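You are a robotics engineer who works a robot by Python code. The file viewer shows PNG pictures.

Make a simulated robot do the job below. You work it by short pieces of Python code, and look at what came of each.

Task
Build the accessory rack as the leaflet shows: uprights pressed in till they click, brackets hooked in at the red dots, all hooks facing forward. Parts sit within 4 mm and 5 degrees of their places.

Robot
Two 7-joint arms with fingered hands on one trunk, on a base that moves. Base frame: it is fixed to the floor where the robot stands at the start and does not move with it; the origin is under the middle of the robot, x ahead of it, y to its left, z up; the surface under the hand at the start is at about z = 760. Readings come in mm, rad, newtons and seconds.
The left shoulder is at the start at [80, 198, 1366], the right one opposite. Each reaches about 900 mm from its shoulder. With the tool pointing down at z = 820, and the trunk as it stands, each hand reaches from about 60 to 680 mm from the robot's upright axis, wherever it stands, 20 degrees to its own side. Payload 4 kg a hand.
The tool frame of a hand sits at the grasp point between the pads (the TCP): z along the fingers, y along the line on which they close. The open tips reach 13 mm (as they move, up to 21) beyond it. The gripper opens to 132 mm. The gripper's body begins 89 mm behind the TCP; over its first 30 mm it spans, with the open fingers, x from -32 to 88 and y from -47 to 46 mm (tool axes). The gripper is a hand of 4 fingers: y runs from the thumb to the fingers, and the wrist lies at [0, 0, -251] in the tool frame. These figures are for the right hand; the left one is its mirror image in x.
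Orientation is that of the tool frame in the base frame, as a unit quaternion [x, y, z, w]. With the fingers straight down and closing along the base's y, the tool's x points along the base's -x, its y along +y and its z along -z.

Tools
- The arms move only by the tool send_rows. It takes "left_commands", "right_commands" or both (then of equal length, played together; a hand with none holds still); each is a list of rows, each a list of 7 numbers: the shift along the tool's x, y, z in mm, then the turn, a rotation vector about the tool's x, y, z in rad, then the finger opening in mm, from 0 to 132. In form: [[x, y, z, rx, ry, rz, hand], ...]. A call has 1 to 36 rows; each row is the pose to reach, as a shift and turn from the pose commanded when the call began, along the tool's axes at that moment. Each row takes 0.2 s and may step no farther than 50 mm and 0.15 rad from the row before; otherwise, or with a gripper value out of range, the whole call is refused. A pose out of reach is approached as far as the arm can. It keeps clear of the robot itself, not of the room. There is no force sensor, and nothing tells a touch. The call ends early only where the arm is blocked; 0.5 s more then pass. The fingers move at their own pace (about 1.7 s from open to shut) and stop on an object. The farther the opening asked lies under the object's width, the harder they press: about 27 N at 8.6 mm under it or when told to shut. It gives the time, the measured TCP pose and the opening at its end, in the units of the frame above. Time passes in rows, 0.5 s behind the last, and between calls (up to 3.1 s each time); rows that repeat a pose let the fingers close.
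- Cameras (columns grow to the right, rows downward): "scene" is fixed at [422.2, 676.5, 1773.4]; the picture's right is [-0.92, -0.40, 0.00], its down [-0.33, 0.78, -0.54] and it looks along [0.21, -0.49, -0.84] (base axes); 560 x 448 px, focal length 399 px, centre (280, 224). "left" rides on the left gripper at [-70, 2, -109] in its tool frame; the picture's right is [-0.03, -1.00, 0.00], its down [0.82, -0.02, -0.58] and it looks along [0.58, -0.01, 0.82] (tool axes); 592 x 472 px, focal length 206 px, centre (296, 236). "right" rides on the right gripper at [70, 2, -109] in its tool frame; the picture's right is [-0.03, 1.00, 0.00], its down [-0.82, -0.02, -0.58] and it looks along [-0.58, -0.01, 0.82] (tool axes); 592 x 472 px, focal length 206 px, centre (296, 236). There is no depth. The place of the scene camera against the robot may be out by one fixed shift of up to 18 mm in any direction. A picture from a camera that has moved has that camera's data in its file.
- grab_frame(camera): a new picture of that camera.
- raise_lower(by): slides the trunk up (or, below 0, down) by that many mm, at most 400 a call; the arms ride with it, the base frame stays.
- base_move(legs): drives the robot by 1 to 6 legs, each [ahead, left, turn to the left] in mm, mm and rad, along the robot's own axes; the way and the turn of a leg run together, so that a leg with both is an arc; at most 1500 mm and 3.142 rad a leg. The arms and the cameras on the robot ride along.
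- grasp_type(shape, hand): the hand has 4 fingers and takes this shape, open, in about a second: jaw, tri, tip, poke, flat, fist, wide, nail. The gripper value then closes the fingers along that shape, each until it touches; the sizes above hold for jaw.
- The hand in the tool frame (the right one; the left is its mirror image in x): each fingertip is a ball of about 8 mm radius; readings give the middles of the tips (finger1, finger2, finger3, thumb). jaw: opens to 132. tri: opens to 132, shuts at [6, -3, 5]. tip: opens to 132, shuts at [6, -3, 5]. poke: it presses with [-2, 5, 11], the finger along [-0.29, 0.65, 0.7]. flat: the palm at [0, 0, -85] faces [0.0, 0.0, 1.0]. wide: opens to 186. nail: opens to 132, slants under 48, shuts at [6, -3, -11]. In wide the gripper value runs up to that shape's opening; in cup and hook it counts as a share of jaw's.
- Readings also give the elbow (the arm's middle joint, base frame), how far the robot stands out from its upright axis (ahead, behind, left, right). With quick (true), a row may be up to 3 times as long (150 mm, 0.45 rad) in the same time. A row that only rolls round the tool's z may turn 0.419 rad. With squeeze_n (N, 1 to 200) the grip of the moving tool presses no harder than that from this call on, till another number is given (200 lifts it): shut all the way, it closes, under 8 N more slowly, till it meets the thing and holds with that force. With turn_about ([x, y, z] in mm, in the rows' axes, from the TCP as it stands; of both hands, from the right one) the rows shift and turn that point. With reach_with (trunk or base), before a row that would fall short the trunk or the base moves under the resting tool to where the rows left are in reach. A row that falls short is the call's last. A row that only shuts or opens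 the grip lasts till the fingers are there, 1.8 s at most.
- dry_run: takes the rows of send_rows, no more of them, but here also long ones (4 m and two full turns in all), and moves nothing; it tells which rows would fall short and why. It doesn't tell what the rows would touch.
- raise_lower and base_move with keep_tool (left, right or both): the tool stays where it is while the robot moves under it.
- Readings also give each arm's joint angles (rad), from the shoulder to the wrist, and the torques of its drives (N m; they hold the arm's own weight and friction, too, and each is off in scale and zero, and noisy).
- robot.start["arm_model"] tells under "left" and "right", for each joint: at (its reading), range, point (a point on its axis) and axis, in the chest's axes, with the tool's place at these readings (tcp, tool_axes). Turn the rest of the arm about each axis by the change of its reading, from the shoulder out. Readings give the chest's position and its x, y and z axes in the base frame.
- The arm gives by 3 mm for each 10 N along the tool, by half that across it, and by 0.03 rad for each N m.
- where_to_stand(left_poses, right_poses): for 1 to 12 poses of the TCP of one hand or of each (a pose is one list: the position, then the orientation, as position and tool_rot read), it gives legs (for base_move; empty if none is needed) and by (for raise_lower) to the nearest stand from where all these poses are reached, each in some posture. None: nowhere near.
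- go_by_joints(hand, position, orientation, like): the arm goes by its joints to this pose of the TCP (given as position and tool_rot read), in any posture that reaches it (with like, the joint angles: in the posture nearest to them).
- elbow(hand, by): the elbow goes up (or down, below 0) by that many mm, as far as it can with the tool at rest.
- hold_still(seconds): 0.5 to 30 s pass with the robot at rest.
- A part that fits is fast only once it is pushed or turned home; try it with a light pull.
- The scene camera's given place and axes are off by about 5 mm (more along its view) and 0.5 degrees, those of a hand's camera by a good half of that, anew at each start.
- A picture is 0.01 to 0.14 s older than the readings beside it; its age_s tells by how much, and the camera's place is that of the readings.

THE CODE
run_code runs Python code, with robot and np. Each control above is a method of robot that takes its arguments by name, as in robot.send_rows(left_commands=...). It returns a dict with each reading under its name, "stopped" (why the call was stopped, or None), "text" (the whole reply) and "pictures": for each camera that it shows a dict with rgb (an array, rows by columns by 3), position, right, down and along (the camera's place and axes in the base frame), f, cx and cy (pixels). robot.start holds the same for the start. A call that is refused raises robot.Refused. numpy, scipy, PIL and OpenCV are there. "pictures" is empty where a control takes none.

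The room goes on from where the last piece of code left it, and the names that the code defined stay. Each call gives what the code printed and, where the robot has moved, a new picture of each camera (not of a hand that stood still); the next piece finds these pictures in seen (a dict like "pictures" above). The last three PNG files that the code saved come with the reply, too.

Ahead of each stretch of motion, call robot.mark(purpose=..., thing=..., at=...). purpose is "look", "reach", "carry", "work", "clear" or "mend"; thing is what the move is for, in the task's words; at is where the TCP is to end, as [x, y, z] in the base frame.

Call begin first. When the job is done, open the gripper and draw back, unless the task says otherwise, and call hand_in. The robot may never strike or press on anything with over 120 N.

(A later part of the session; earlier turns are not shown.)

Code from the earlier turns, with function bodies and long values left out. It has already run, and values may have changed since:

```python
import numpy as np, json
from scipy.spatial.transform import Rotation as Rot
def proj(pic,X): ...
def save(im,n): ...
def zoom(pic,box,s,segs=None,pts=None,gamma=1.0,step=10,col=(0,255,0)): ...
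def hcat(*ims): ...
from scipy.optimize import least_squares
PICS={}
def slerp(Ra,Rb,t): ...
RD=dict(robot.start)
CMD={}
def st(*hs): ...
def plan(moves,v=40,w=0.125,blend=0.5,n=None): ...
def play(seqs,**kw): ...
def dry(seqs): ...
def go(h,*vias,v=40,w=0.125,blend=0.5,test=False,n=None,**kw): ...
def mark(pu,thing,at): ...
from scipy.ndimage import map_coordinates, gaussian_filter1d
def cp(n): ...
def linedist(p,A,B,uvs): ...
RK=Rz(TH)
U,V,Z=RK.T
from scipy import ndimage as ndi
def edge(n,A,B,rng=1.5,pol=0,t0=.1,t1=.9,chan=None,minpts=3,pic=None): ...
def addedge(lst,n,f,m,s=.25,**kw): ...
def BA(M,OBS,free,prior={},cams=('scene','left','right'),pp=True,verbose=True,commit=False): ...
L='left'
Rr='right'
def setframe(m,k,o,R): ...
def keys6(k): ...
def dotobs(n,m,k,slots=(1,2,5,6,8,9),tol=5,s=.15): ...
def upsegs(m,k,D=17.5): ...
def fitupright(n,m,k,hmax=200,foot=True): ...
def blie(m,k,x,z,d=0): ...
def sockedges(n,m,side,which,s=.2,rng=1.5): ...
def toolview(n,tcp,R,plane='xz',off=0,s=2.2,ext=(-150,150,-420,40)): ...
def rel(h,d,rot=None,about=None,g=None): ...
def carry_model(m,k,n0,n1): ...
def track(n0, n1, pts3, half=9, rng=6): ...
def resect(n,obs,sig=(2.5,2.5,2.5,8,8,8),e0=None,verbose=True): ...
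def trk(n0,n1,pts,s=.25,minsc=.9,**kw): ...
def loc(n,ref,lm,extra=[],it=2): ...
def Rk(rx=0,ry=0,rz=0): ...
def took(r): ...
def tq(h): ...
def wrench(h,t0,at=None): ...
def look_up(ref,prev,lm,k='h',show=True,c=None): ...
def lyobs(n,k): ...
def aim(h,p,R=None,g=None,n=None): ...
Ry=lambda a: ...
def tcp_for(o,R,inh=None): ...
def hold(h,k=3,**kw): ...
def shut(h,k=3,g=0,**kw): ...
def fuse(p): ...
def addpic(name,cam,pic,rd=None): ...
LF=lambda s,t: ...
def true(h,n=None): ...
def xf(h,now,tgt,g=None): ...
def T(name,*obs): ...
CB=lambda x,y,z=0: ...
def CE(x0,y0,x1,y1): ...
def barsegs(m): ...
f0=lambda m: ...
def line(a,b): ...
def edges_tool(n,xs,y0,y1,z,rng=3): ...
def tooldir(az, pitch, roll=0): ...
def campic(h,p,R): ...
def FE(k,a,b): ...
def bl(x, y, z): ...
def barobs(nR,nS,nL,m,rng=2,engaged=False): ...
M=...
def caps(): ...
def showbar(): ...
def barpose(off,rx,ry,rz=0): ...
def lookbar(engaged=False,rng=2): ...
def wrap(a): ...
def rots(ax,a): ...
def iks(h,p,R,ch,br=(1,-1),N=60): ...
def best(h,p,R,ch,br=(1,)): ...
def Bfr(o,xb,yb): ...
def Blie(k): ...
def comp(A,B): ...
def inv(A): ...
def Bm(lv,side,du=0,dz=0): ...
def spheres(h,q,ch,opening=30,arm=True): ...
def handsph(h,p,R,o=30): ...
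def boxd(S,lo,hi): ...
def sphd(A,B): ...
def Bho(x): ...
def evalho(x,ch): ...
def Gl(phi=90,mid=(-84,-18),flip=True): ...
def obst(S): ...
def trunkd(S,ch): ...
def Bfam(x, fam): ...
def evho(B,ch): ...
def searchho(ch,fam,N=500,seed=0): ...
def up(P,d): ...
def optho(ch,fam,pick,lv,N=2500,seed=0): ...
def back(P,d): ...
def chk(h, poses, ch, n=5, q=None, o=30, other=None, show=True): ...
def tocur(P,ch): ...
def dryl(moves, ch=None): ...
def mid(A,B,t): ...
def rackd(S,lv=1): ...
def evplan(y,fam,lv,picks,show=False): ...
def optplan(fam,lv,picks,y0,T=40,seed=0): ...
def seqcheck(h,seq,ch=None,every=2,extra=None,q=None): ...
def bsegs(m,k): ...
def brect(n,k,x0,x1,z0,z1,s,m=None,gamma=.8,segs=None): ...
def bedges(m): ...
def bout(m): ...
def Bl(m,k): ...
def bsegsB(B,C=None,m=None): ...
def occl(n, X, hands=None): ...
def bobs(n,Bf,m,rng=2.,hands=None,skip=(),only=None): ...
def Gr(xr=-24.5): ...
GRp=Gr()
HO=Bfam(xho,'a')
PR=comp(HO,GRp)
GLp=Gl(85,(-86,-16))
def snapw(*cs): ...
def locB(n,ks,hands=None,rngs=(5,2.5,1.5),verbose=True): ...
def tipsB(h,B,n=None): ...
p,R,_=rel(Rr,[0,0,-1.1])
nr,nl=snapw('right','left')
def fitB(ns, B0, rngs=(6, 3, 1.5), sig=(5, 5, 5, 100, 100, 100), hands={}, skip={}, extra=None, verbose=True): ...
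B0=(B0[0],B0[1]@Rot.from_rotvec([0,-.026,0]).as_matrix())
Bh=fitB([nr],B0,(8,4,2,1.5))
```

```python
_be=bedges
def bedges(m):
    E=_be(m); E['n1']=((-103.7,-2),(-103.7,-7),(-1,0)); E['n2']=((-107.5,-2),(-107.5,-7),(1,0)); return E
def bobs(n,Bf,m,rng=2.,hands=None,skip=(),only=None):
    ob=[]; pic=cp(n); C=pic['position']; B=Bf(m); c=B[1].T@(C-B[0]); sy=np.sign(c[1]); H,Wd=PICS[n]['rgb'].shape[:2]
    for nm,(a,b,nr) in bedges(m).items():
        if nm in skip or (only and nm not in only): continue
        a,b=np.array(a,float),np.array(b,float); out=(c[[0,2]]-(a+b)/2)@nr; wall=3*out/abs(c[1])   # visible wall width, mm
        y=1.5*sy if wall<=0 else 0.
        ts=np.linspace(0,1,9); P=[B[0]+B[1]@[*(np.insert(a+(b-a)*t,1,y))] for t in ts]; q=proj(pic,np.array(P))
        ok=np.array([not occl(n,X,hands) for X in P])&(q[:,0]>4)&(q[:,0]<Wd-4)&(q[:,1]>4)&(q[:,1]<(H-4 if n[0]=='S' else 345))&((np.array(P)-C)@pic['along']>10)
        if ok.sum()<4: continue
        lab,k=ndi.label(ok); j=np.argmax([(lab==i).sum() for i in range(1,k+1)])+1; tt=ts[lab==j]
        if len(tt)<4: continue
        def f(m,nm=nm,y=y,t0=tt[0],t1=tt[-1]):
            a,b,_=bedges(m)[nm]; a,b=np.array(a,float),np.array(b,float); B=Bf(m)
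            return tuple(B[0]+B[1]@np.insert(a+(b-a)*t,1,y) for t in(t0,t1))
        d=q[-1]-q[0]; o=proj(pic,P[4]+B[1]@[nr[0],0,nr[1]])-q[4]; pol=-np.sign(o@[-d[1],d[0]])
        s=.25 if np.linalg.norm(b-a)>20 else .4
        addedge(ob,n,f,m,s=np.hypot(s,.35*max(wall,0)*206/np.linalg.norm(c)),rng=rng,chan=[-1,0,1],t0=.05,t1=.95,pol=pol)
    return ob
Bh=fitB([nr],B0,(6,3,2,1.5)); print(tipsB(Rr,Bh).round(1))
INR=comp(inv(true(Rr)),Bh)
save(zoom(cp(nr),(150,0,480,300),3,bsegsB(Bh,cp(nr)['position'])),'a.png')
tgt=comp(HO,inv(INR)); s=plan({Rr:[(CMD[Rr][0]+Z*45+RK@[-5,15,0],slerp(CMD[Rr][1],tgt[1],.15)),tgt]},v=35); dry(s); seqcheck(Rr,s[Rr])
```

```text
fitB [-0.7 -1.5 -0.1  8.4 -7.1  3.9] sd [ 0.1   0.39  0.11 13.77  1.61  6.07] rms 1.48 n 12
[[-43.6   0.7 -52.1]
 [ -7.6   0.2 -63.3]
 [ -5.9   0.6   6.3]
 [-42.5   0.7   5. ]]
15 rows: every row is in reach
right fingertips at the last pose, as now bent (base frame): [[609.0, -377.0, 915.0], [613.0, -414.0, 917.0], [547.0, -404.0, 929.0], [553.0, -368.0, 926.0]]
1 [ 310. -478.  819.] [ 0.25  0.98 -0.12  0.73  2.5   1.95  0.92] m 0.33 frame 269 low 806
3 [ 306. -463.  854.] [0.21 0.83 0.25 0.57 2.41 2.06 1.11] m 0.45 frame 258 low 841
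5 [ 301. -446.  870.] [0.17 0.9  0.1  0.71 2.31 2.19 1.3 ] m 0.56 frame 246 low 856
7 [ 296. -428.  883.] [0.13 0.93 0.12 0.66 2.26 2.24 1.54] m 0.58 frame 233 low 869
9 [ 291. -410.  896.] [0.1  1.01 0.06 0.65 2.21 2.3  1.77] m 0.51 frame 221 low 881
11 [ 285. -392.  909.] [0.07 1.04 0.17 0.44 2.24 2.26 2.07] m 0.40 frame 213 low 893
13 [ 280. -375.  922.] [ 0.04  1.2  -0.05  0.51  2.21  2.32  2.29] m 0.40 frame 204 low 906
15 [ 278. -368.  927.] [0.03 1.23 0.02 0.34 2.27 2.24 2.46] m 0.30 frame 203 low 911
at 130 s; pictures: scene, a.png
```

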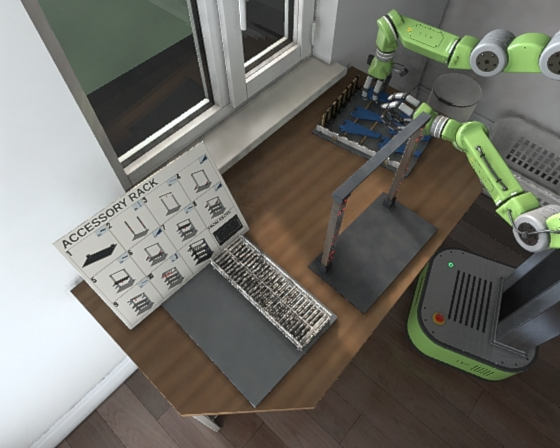

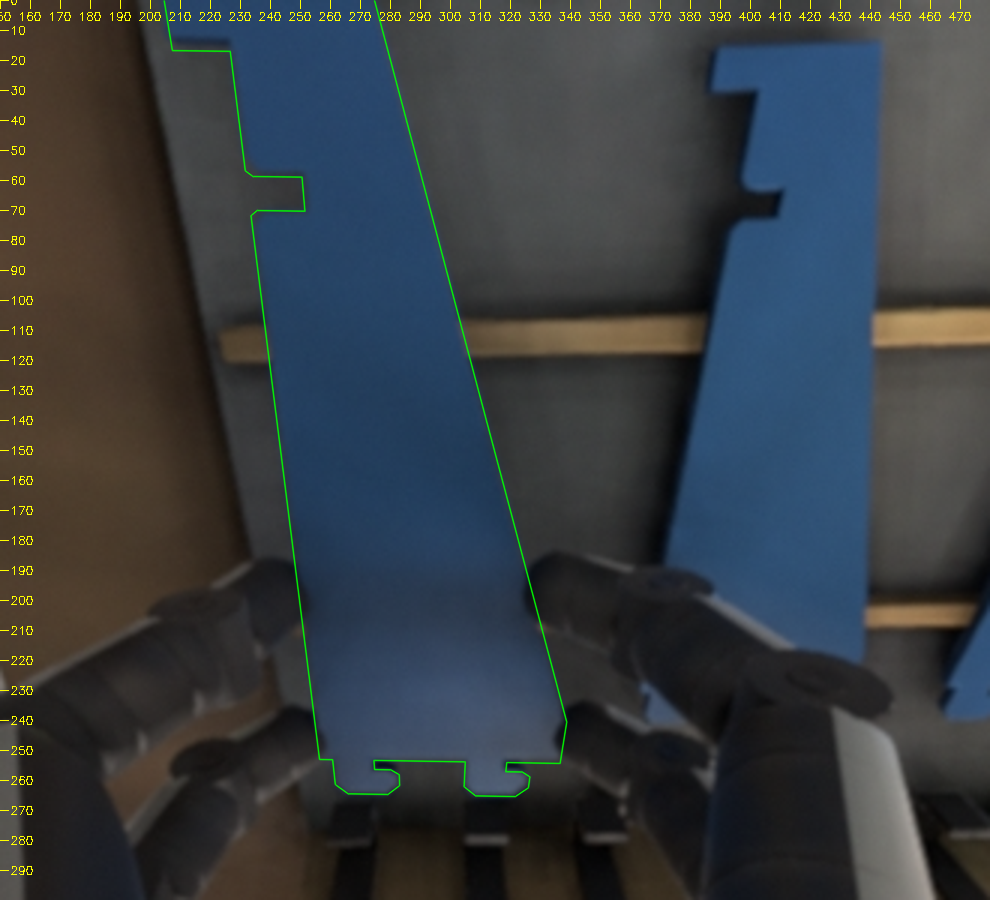

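```python
play(s); st(); print(RD['right_fingertips'])
nr,nl=snapw('right','left')
# refine notch position on the close pictures
M.update(xn=105.3,nw=3.8)
def bedges(m):
    E=_be(m); a,b=-m['xn']+m['nw']/2,-m['xn']-m['nw']/2; E['n1']=((a,-2),(a,-7),(-1,0)); E['n2']=((b,-2),(b,-7),(1,0)); return E
OB=[]
for n,ks in(('R12',range(1,7)),('R13',range(1,7)),('L44',range(1,7)),('R14',(4,5,6)),('R15',(5,6)),('L45',(1,2,4))):
    for i in ks: OB+=bobs(n,lambda m,k='b%d'%i:Bl(m,k),M,2.5)
m,rs=BA(M,OB,['b%d%s'%(i,a) for i in range(1,7) for a in 'uva']+['bz','Lb','hb','ht','lip','lw_','xf_','hk0','hkl','hkp','xn','nw'],{'bz':(778,2),'hkp':(32,.05)},cams=(),pp=['R12','R13','L44','R14','R15','L45'],commit=True); M.update(m)
Bh=fitB([nr],comp(true(Rr),INR),(5,3,2,1.5)); print(tipsB(Rr,Bh).round(1),tipsB(L,Bh).round(1))
save(zoom(cp(nr),(100,0,480,300),3,bsegsB(Bh,cp(nr)['position'])),'a.png')
save(zoom(cp(nl),(180,60,420,330),4,bsegsB(Bh)),'b.png')
```

```text
left at [ 169.02 -319.74  931.8 ] -cmd [ 0.66 -0.8   0.26] rot-cmd [-0.15  0.1  -0.03] w 26.2 q [-0.81 -0.11  0.46  1.38  1.92  0.71  0.98]
right at [ 279.95 -367.95  925.9 ] -cmd [ 1.59 -0.3  -0.85] rot-cmd [ 0.05 -0.06 -0.05] w 49.2 q [ 0.03  1.23 -0.07  0.5   2.19  2.35  2.38]
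[[18.0, 24.6, 4.8], [-18.3, 34.6, 5.1], [-17.7, -35.0, 5.3], [18.8, -32.5, 5.3]]
b1u=166.91(0.64) b1v=-365.33(0.65) b1a=10.03(0.25) b2u=181.26(0.62) b2v=-448.05(0.61) b2a=9.93(0.26) b3u=195.85(0.64) b3v=-530.80(0.66) b3a=10.13(0.28) b4u=311.61(0.73) b4v=-340.32(0.67) b4a=9.88(0.13) b5u=326.11(0.73) b5v=-423.13(0.63) b5a=9.63(0.12) b6u=340.55(0.75) b6v=-505.50(0.66) b6a=9.92(0.11) bz=779.22(0.75) Lb=125.23(0.33) hb=57.80(0.18) ht=18.47(0.10) lip=7.76(0.09) lw_=5.24(0.06) xf_=12.24(0.32) hk0=3.08(0.11) hkl=11.02(0.08) hkp=31.99(0.05) xn=105.01(0.28) nw=4.06(0.06)
rms {'L44': 0.9, 'L45': 0.99, 'R12': 0.41, 'R13': 0.56, 'R14': 0.8, 'R15': 0.65}
fitB [ -0.6  -0.8  -0.2  21.6  -2.7 -17. ] sd [ 0.09  0.36  0.11 12.38  1.66  5.7 ] rms 1.21 n 14
[[-43.1  -0.3 -51.8]
 [ -7.1  -0.5 -63.1]
 [ -5.3   1.4   6.5]
 [-41.8   0.9   5.3]] [[-108.2  -20.9   65.9]
 [ -72.4  -19.4   69.3]
 [ -73.1   23.1   68. ]
 [-110.4   21.6   65. ]]
at 134 s; pictures: scene, right, a.png, b.png
```

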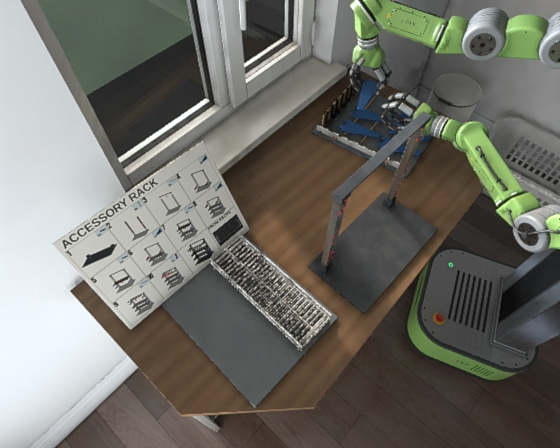

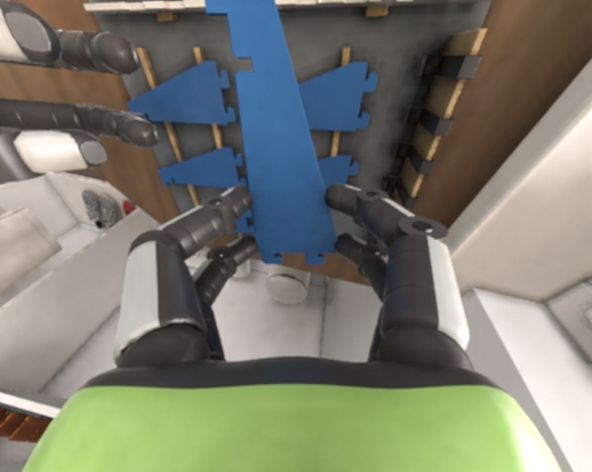

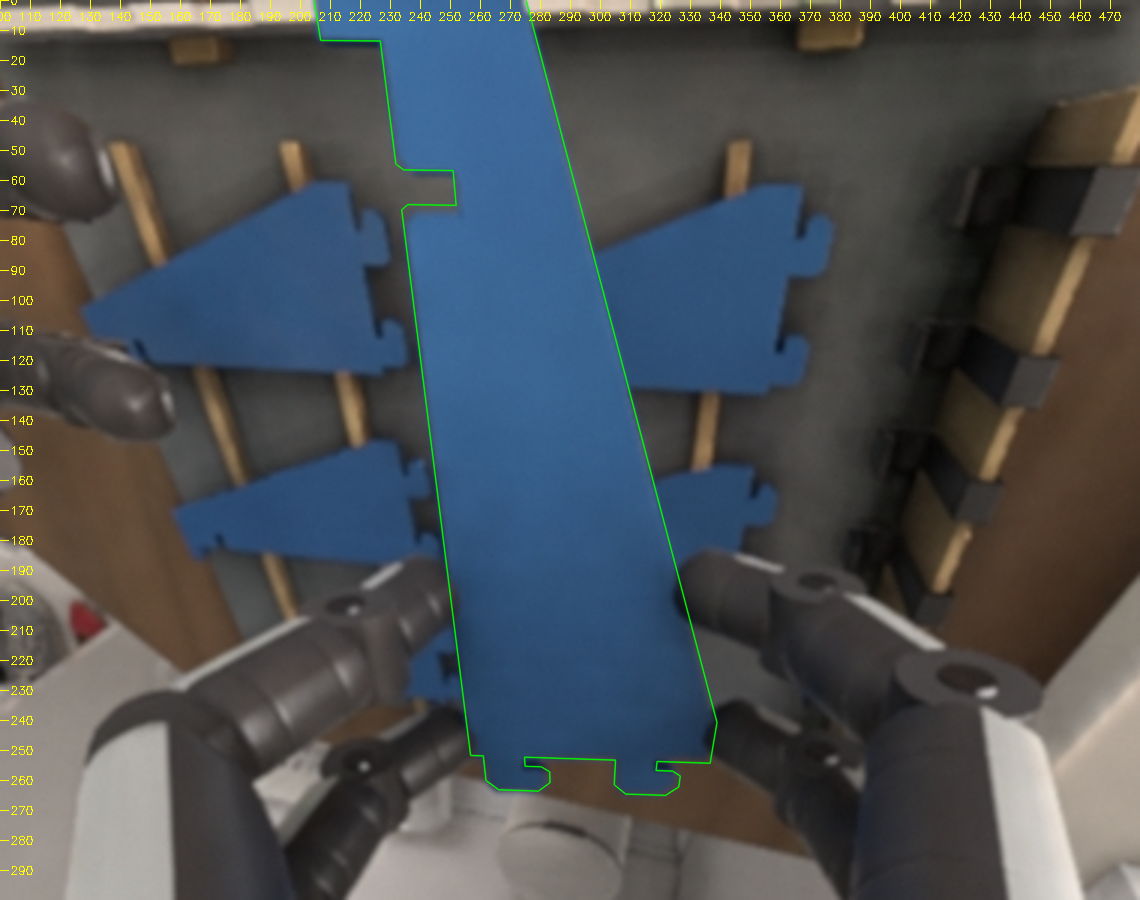

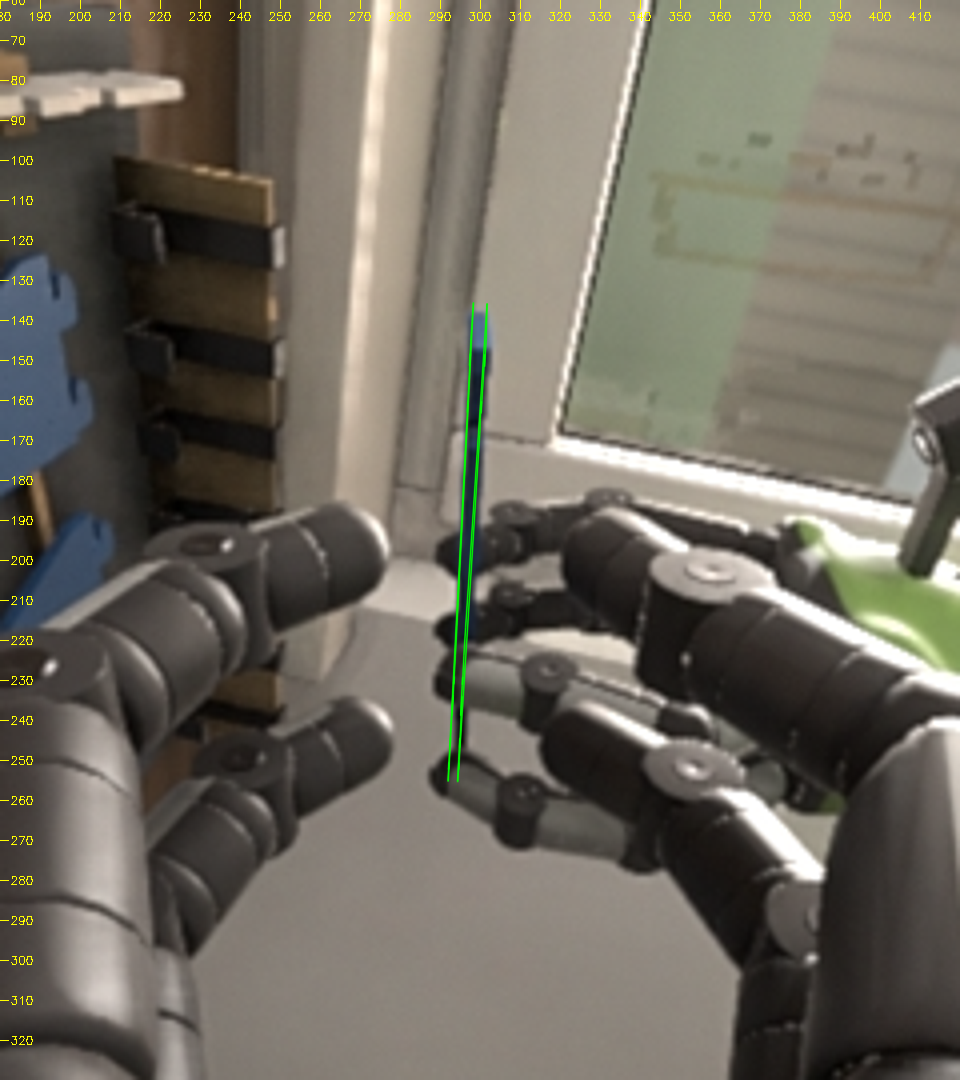

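```python
def bout(m):
    Lb,hb,ht=m['Lb'],m['hb'],m['ht']; a,b=-m['xn']+m['nw']/2,-m['xn']-m['nw']/2
    o=[(0,0),(a+.8,0),(a,-1),(a,-8),(b,-8),(b,-1),(b-.8,0),(-Lb+m['lw_'],0),(-Lb+m['lw_'],m['lip']),(-Lb,m['lip']),(-Lb,-ht),(-m['xf_'],-hb),(0,-hb)]
    for j in(1,0):
        z=-m['hk0']-j*m['hkp']; l=m['hkl']; h=m['hkh']; o+=[(0,z-10),(2.9,z-10),(2.9,z-h+2),(4.4,z-h),(l-3,z-h),(l,z-h+3),(l,z-3),(l-3,z),(0,z)]
    return o+[(0,0)]
Bh=fitB([nr],comp(true(Rr),INR),(5,3,2,1.5),sig=(5,5,5,10,100,10)); INR=comp(inv(true(Rr)),Bh)
tg=comp(Bh,GLp); mark('reach','bracket',tg[0])
go(L,aim(L,*tg,g=20),v=30); st(L)
nr,nl=snapw('right','left'); Bh=fitB([nr],comp(true(Rr),INR),(3,2,1.5),sig=(3,3,3,10,50,10),hands={nr:handsph(L,*true(L),20)})
print(tipsB(L,Bh).round(1))
pl,Rl=true(L); tp=pl+np.array(RD['left_fingertips'])@Rl.T
save(zoom(cp(nr),(100,0,480,300),3,bsegsB(Bh,cp(nr)['position']),pts=tp),'a.png')
save(zoom(cp(nl),(200,100,400,330),4,bsegsB(Bh)),'b.png')
```

```text
fitB [ -0.7  -0.3  -0.3   5.6  -1.6 -10.9] sd [0.09 0.26 0.1  7.78 1.5  4.67] rms 1.25 n 14
left at [ 250.76 -310.37  917.6 ] -cmd [ 0.92 -0.06 -0.27] rot-cmd [ 0.19  0.09 -0.09] w 20.7 q [-0.71  0.19  0.32  1.1   1.87  0.55  1.12]
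fitB [ 0.8 -0.8  0.1  1.6 -1.9 -6. ] sd [0.3  0.35 0.13 8.11 2.2  8.28] rms 0.78 n 8
[[-105.3  -19.5  -17.6]
 [ -68.9  -18.5  -15.4]
 [ -70.1   17.1  -14.8]
 [-106.2   17.2  -18.2]]
at 135 s; pictures: scene, left, a.png, b.png
```

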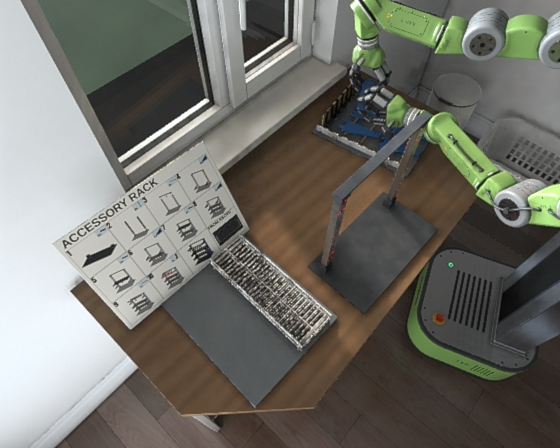

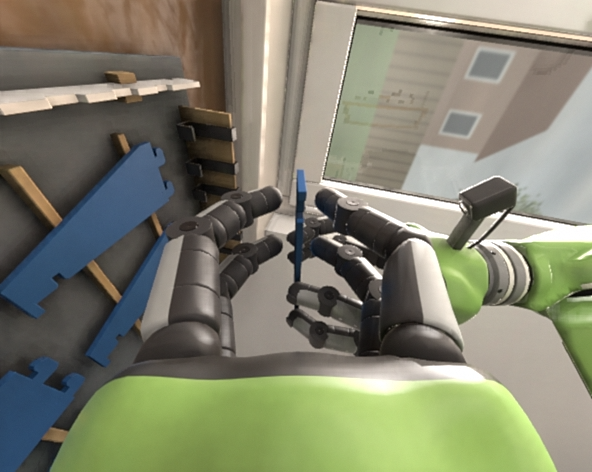

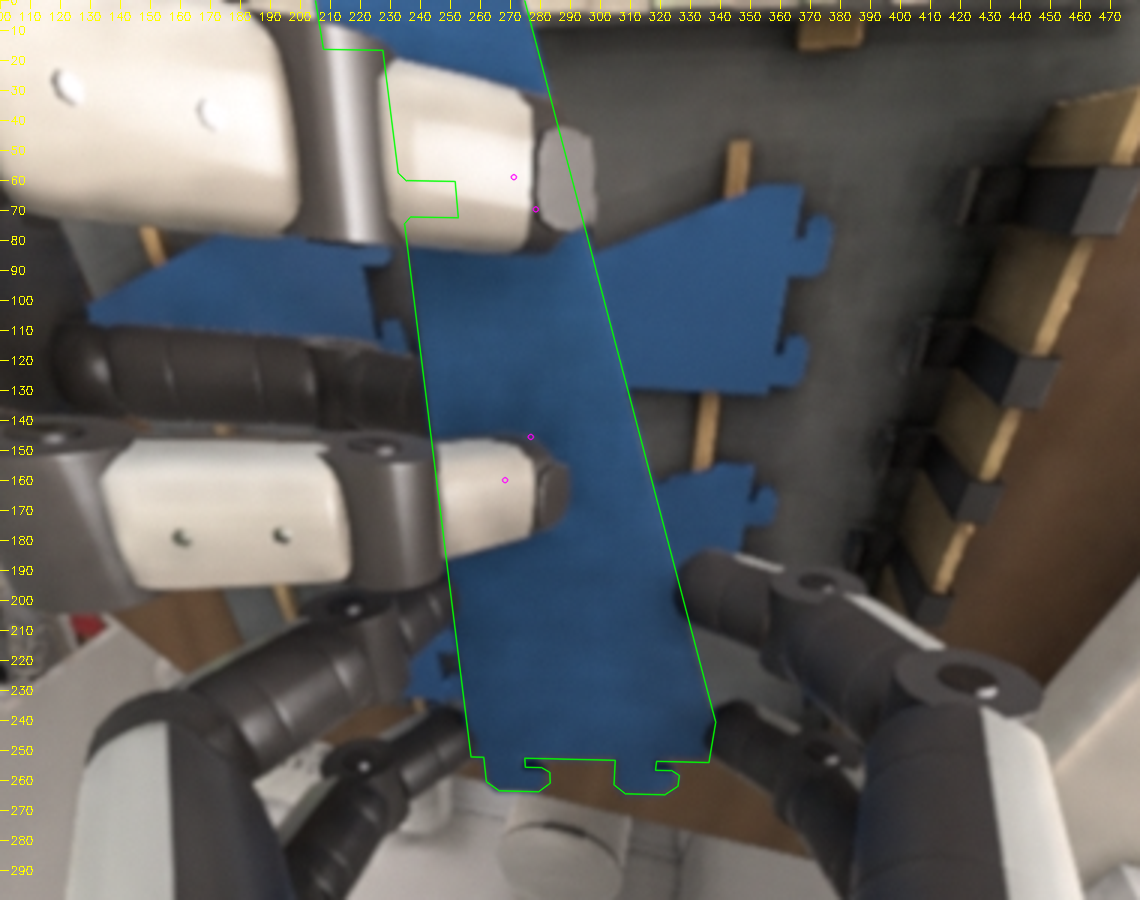

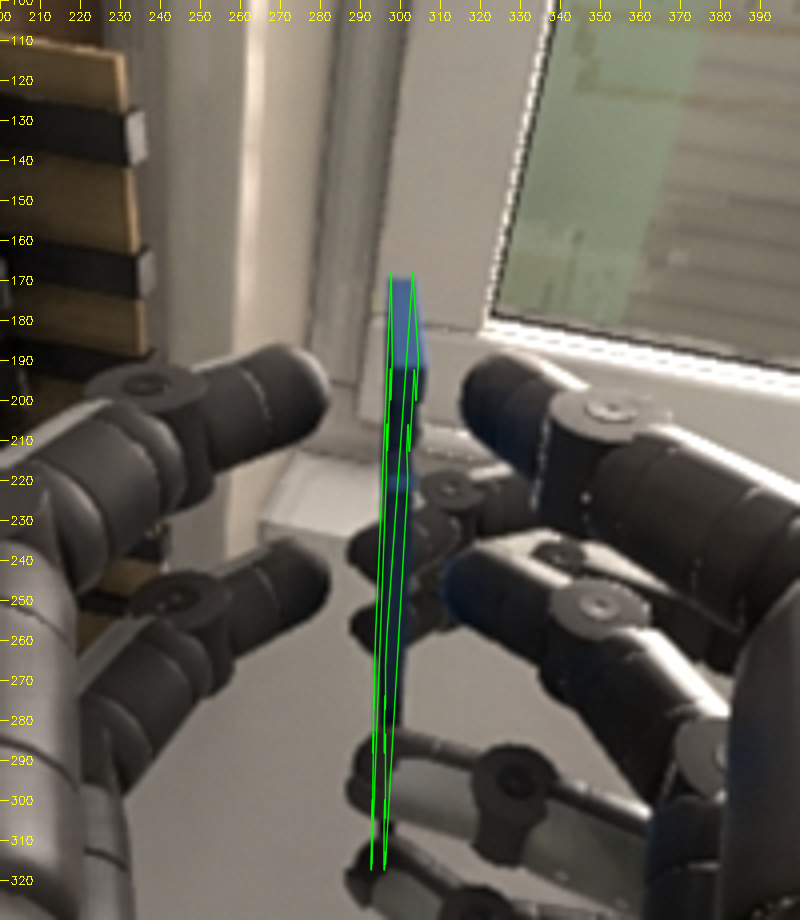

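```python
p,R=CMD[L]; p=p+Bh[1]@[0.5,1.4,0.3]; play({L:[(p,R,20)]+[(p,R,0)]*4},squeeze_n=200); st(); print(RD['left_fingertips'],RD['right_fingertips'])
nr,nl=snapw('right','left'); Bh=fitB([nr],comp(true(Rr),INR),(3,2,1.5),sig=(3,3,3,10,50,10),hands={nr:handsph(L,*true(L),3)})
print(tipsB(L,Bh).round(1))
pl,Rl=true(L); tp=pl+np.array(RD['left_fingertips'])@Rl.T
save(zoom(cp(nr),(100,0,480,300),3,bsegsB(Bh,cp(nr)['position']),pts=tp),'a.png')
save(zoom(cp(nl),(240,150,360,330),6),'b.png')
```

```text
left at [ 251.22 -311.05  918.1 ] -cmd [ 1.38 -0.37 -1.24] rot-cmd [ 0.28  0.23 -0.1 ] w 0.0 q [-0.72  0.18  0.33  1.1   1.88  0.55  1.11]
right at [ 279.98 -367.73  925.8 ] -cmd [ 1.62 -0.08 -0.95] rot-cmd [ 0.05 -0.06 -0.05] w 49.3 q [ 0.03  1.23 -0.07  0.5   2.19  2.35  2.38]
[[-18.2, 8.3, 3.9], [18.0, 6.9, 5.1], [18.8, -6.0, 3.5], [-19.3, -5.4, 4.9]] [[18.0, 24.6, 4.8], [-18.3, 34.6, 5.1], [-17.7, -35.0, 5.3], [18.8, -32.5, 5.3]]
fitB [ 1.6 -1.3  0.3 -3.4 -5.7  1.7] sd [0.49 0.6  0.13 8.12 2.99 9.66] rms 0.70 n 7
[[-106.1   -6.7  -16.3]
 [ -69.9   -5.7  -14.5]
 [ -69.1    7.2  -12.8]
 [-107.     7.   -17.4]]
at 137 s; pictures: scene, left, a.png, b.png
```

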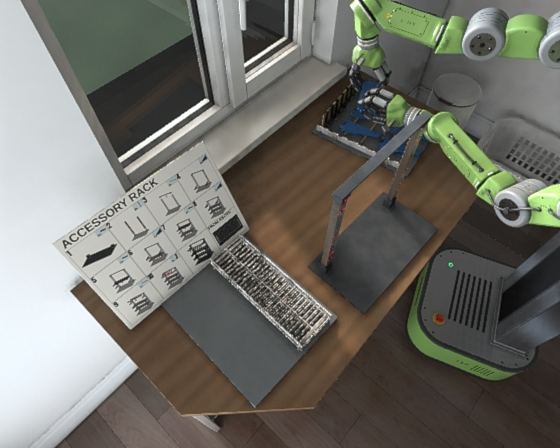

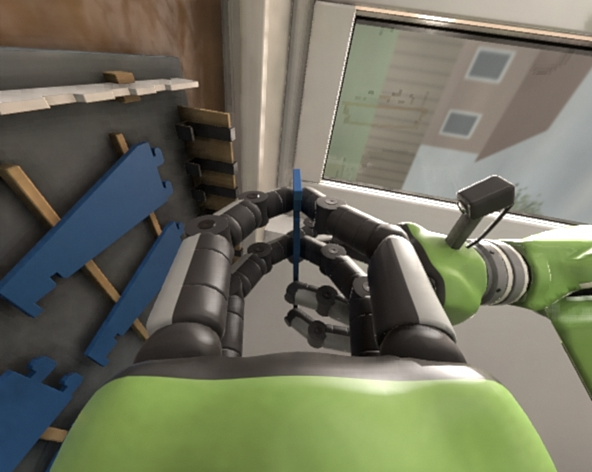

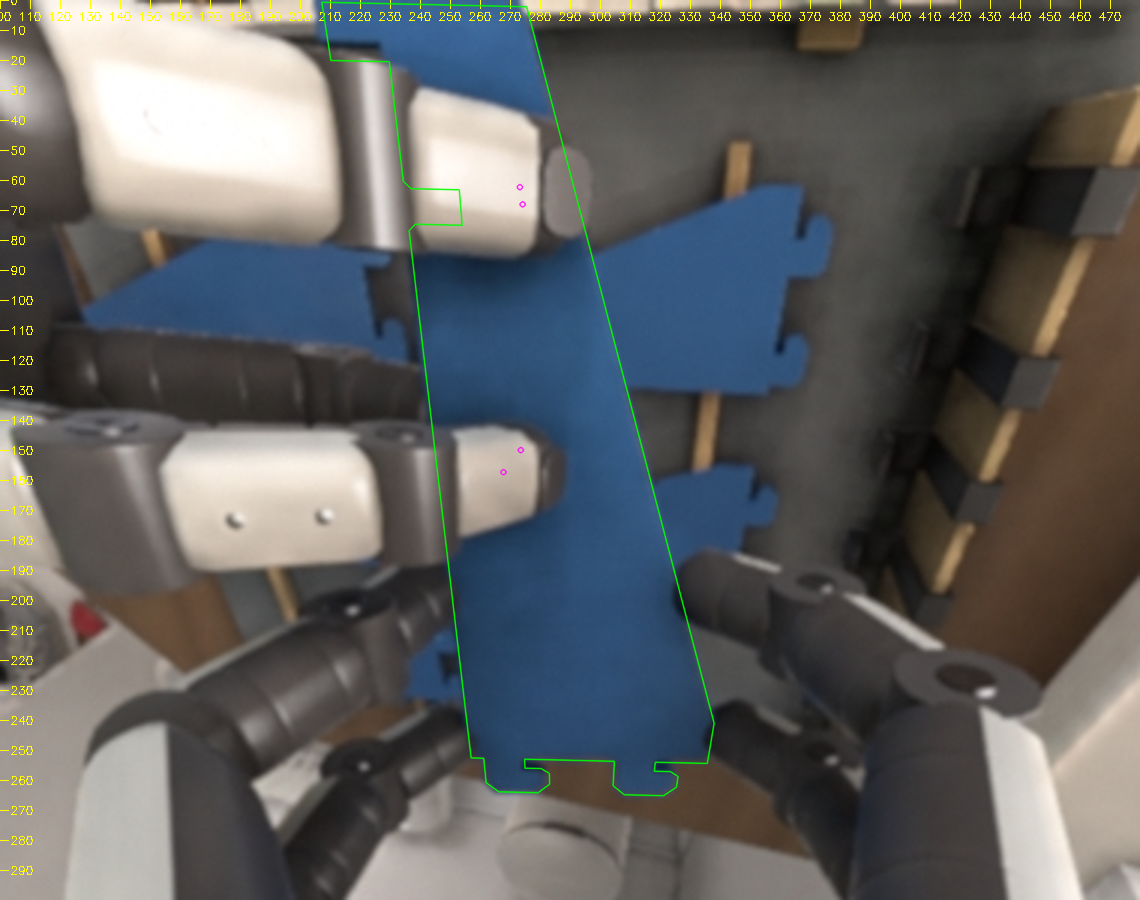

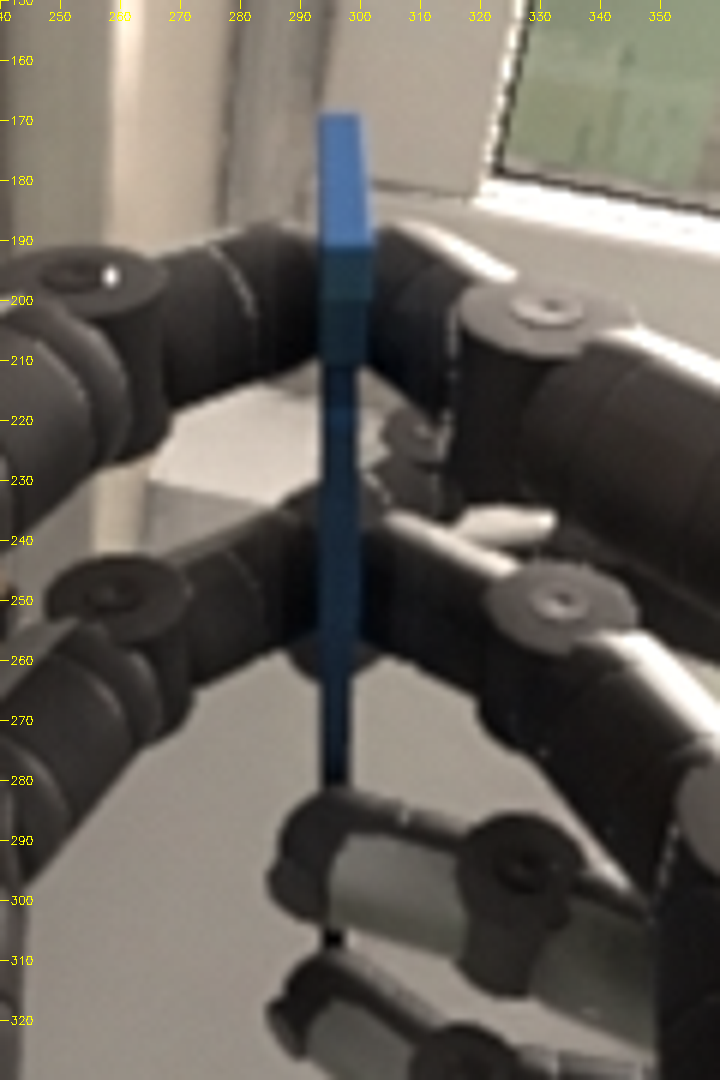

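```python
p,R=CMD[Rr]; q_=back((p,R),28); mark('clear','bracket',q_[0])
play({Rr:[(p,R,67)]*2+[(p+(q_[0]-p)*t,R,67) for t in(.2,.55,.85,1)]}); st(); print(RD['left_fingertips'])
nr,nl=snapw('right','left'); Bh=fitB([nr],Bh,(4,2,1.5),sig=(3,3,3,30,30,15),hands={nr:handsph(L,*true(L),0)})
print(tipsB(L,Bh).round(1))
save(zoom(cp(nr),(150,0,450,280),3,bsegsB(Bh,cp(nr)['position'])),'a.png')
save(hcat(zoom(cp(nl),(265,160,325,310),7,gamma=.7),zoom(cp(nl),(265,160,325,310),7,bsegsB(Bh),gamma=.7)),'b.png')
```

```text
left at [ 250.91 -311.06  918.4 ] -cmd [ 1.06 -0.38 -0.94] rot-cmd [ 0.29  0.11 -0.21] w 0.0 q [-0.72  0.18  0.33  1.11  1.88  0.55  1.11]
right at [ 282.58 -364.65  953.7 ] -cmd [-0.3  -0.65 -0.44] rot-cmd [ 0.05 -0.06 -0.05] w 66.9 q [ 0.02  1.29 -0.07  0.46  2.17  2.39  2.35]
[[-18.2, 8.3, 3.9], [18.0, 6.9, 5.1], [18.8, -6.0, 3.5], [-19.3, -5.4, 4.9]]
fitB [ 0.1  2.8  0.7  4.2 -2.7 -7.3] sd [ 0.18  0.45  0.11 13.72  2.34  9.87] rms 0.98 n 11
[[-106.2  -10.2  -16.4]
 [ -70.    -8.8  -14.7]
 [ -69.3    4.1  -13. ]
 [-107.2    3.5  -17.5]]
at 140 s; pictures: scene, right, a.png, b.png
```

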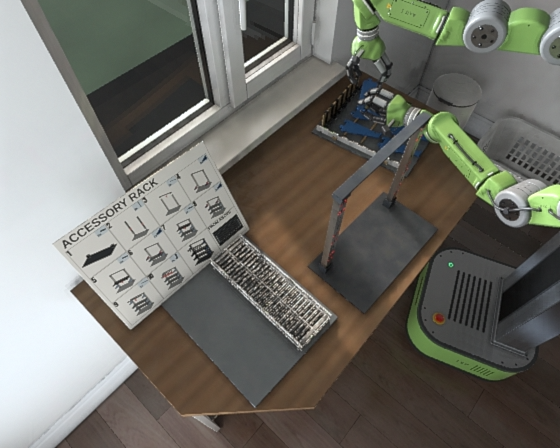

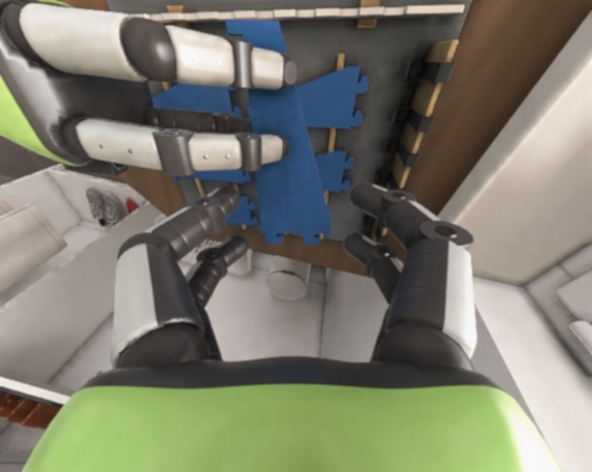

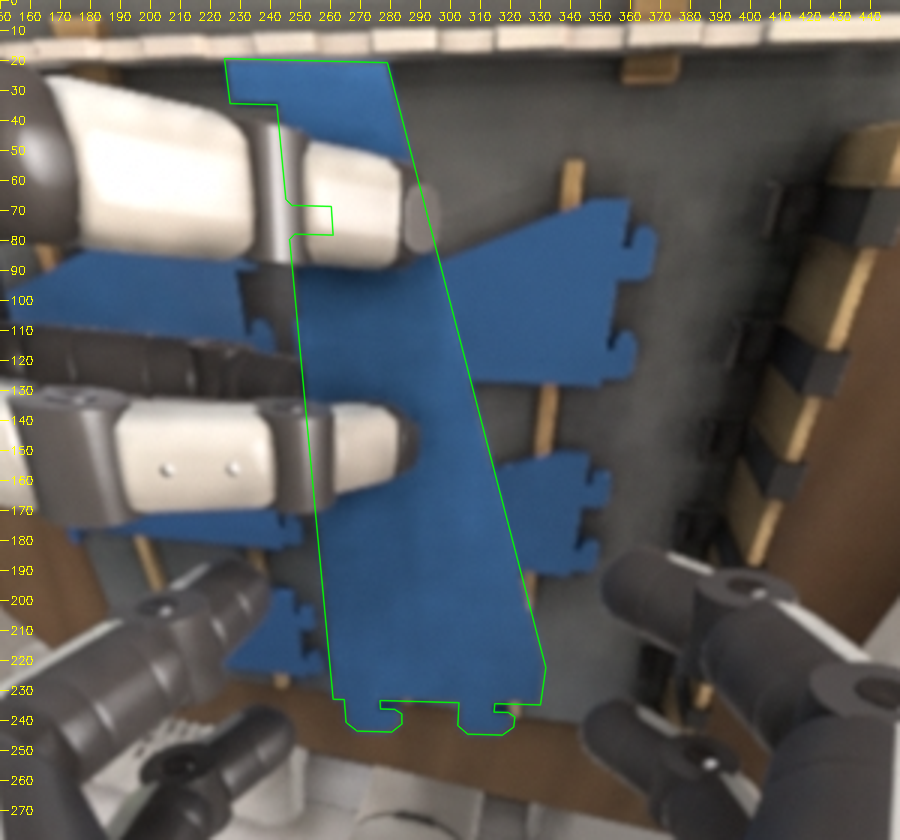

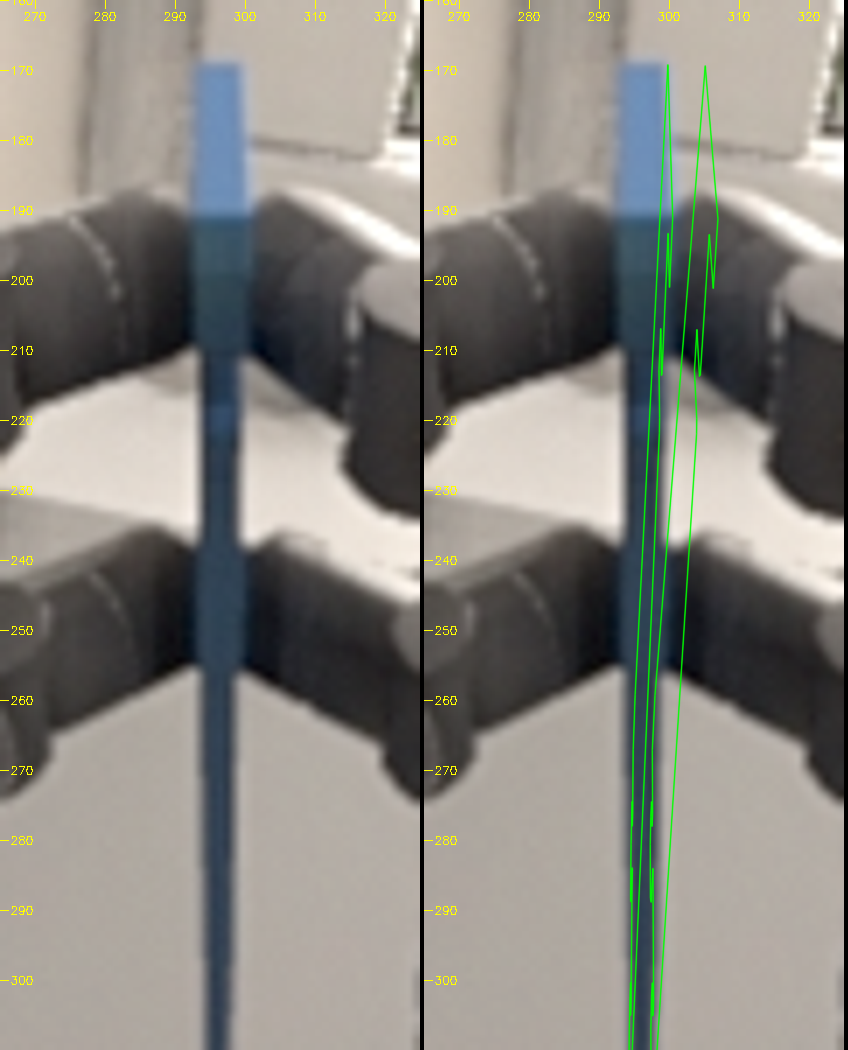

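```python
M['bt']=4.
def silh(pic,B,t,rows):
    o=np.array(bout(M),float); lo=np.full(len(rows),1e9); hi=-lo
    for y in(t/2,-t/2):
        q=proj(pic,B[0]+np.insert(o,1,y,axis=1)@B[1].T); a,b=q[:-1],q[1:]
        s=(rows[:,None]-a[None,:,1])/(b[:,1]-a[:,1]+1e-9); c=a[:,0]+s*(b[:,0]-a[:,0]); ok=(s>=0)&(s<=1)
        lo=np.minimum(lo,np.where(ok,c,1e9).min(1)); hi=np.maximum(hi,np.where(ok,c,-1e9).max(1))
    return lo,hi
def rowedge(n,r,c,rng=1.5,pol=1):
    # edge of the blue band in row r near column c; pol=+1: band lies to the right
    im=PICS[n]['rgb'].astype(float); ss=np.arange(-rng-2.5,rng+2.51,.125)
    pr=np.stack([map_coordinates(im[...,i],[np.full(len(ss),r-.5),c+ss-.5],order=3) for i in range(3)],-1)
    g=gaussian_filter1d(pr,3,axis=0,order=1); ins=pr[np.abs(ss-pol*1.8)<.5].mean(0); out=pr[np.abs(ss+pol*2.2)<.5].mean(0); d=ins-out
    if np.linalg.norm(d)<18: return None
    sc=pol*g@d/np.linalg.norm(d); sc[np.abs(ss)>rng]=-1e9; j=sc.argmax()
    return c+ss[j] if abs(ss[j])<rng-.1 else None
def fitE(n,B0,rows=None,cross=None,sig=(1,1,1,30,8,30),fitt=False,rngs=(3,1.5,1.2),verbose=True):
    pic=cp(n); mk=lambda x:(B0[0]+B0[1]@x[:3],B0[1]@Rot.from_rotvec(x[3:6]/1000).as_matrix()); x=np.r_[np.zeros(6),M['bt']]
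    P=lambda B,xz:proj(pic,B[0]+B[1]@[xz[0],0,xz[1]])
    for rg in rngs:
        B=mk(x); r0=P(B,(-M['Lb'],-M['ht']))[1]; r1=P(B,(0,0))[1]
        rw=np.arange(np.ceil(r0)+1.5,r1-1) if rows is None else np.array(rows,float)
        lo,hi=silh(pic,B,x[6],rw); ml=[rowedge(n,r,c,rg,1) for r,c in zip(rw,lo)]; mh=[rowedge(n,r,c,rg,-1) for r,c in zip(rw,hi)]
        ml,mh=np.array(ml,float),np.array(mh,float); k=np.isfinite(ml)&np.isfinite(mh); cr=[]
        for xz,s in (cross or [((-M['Lb'],-M['ht']),.2),((-M['Lb'],M['lip']),.2)]):
            e=edge(n,B[0]+B[1]@[xz[0],-1.5,xz[1]],B[0]+B[1]@[xz[0],1.5,xz[1]],rng=max(rg,2),t0=0,t1=1,minpts=2)
            if e is not None: cr.append((xz,e.mean(0)[1],s))
        def res(x,raw=False):
            B=mk(x); lo,hi=silh(pic,B,x[6],rw[k]); r=np.r_[((lo+hi)-(ml+mh)[k])/2/.3,((hi-lo)-(mh-ml)[k])/.8,[(P(B,xz)[1]-v)/s for xz,v,s in cr]]
            return r if raw else np.r_[np.sign(r)*np.sqrt(2*(np.sqrt(1+r**2)-1)),x[:6]/np.array(sig),(x[6]-M['bt'])/(1 if fitt else .01)]
        so=least_squares(res,x); x=so.x
    if verbose: print('fitE',x.round(2),'sd',np.sqrt(np.diag(np.linalg.inv(so.jac.T@so.jac))).round(2),'rms %.2f rows %d'%(np.sqrt(np.mean(res(x,True)**2)),k.sum()),'cross',res(x,True)[-len(cr):].round(1))
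    fitE.dbg=(rw,ml,mh)
    return mk(x)
def bsegsB(B,C=None,m=None):
    o=bout(m or M); t=M['bt']/2; ys=(t,-t) if C is None else (t*np.sign((C-B[0])@B[1][:,1]),)
    return [(B[0]+B[1]@[a[0],y,a[1]],B[0]+B[1]@[b[0],y,b[1]]) for y in ys for a,b in zip(o[:-1],o[1:])]
B1=(Bh[0]-Bh[1][:,1]*2.8,Bh[1])
Be=fitE(nl,B1,fitt=True); print(tipsB(L,Be).round(1)); print(np.c_[fitE.dbg][::8].round(2))
I=comp(inv(true(L)),Be); G=inv(I); print(G[0],np.degrees(Rot.from_matrix(G[1]@GLp[1].T).as_rotvec()))
save(hcat(zoom(cp(nl),(265,160,325,330),6,gamma=.7),zoom(cp(nl),(265,160,325,330),6,bsegsB(Be),gamma=.7)),'b.png')
```

```text
fitE [ -0.09   2.77  -0.29 -19.83   1.23  26.06   3.68] sd [0.35 0.07 0.9  2.72 4.08 0.49 0.1 ] rms 0.65 rows 142 cross [-0.2  0.3]
[[-106.3   -7.   -16.4]
 [ -70.1   -6.7  -14.7]
 [ -69.1    6.1  -12.7]
 [-106.9    6.7  -17.3]]
[[171.5  292.55 299.53]
 [179.5  292.62 299.9 ]
 [187.5  291.81 300.13]
 [195.5  292.75 301.18]
 [203.5  292.81 300.62]
 [211.5  293.37    nan]
 [219.5  293.44 299.79]
 [227.5  293.38 299.48]
 [235.5  293.32 299.47]
 [243.5  293.01 300.09]
 [251.5  293.07 299.84]
 [259.5  293.38 298.83]
 [267.5  293.46 298.83]
 [275.5  293.78 298.7 ]
 [283.5  293.74 298.57]
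 [291.5  294.09 298.56]
 [299.5  294.3  298.18]
 [307.5  294.12 297.92]]
[-88.24   0.64 -10.91] [ 1.14  0.29 -1.59]
at 140 s; pictures: b.png
```

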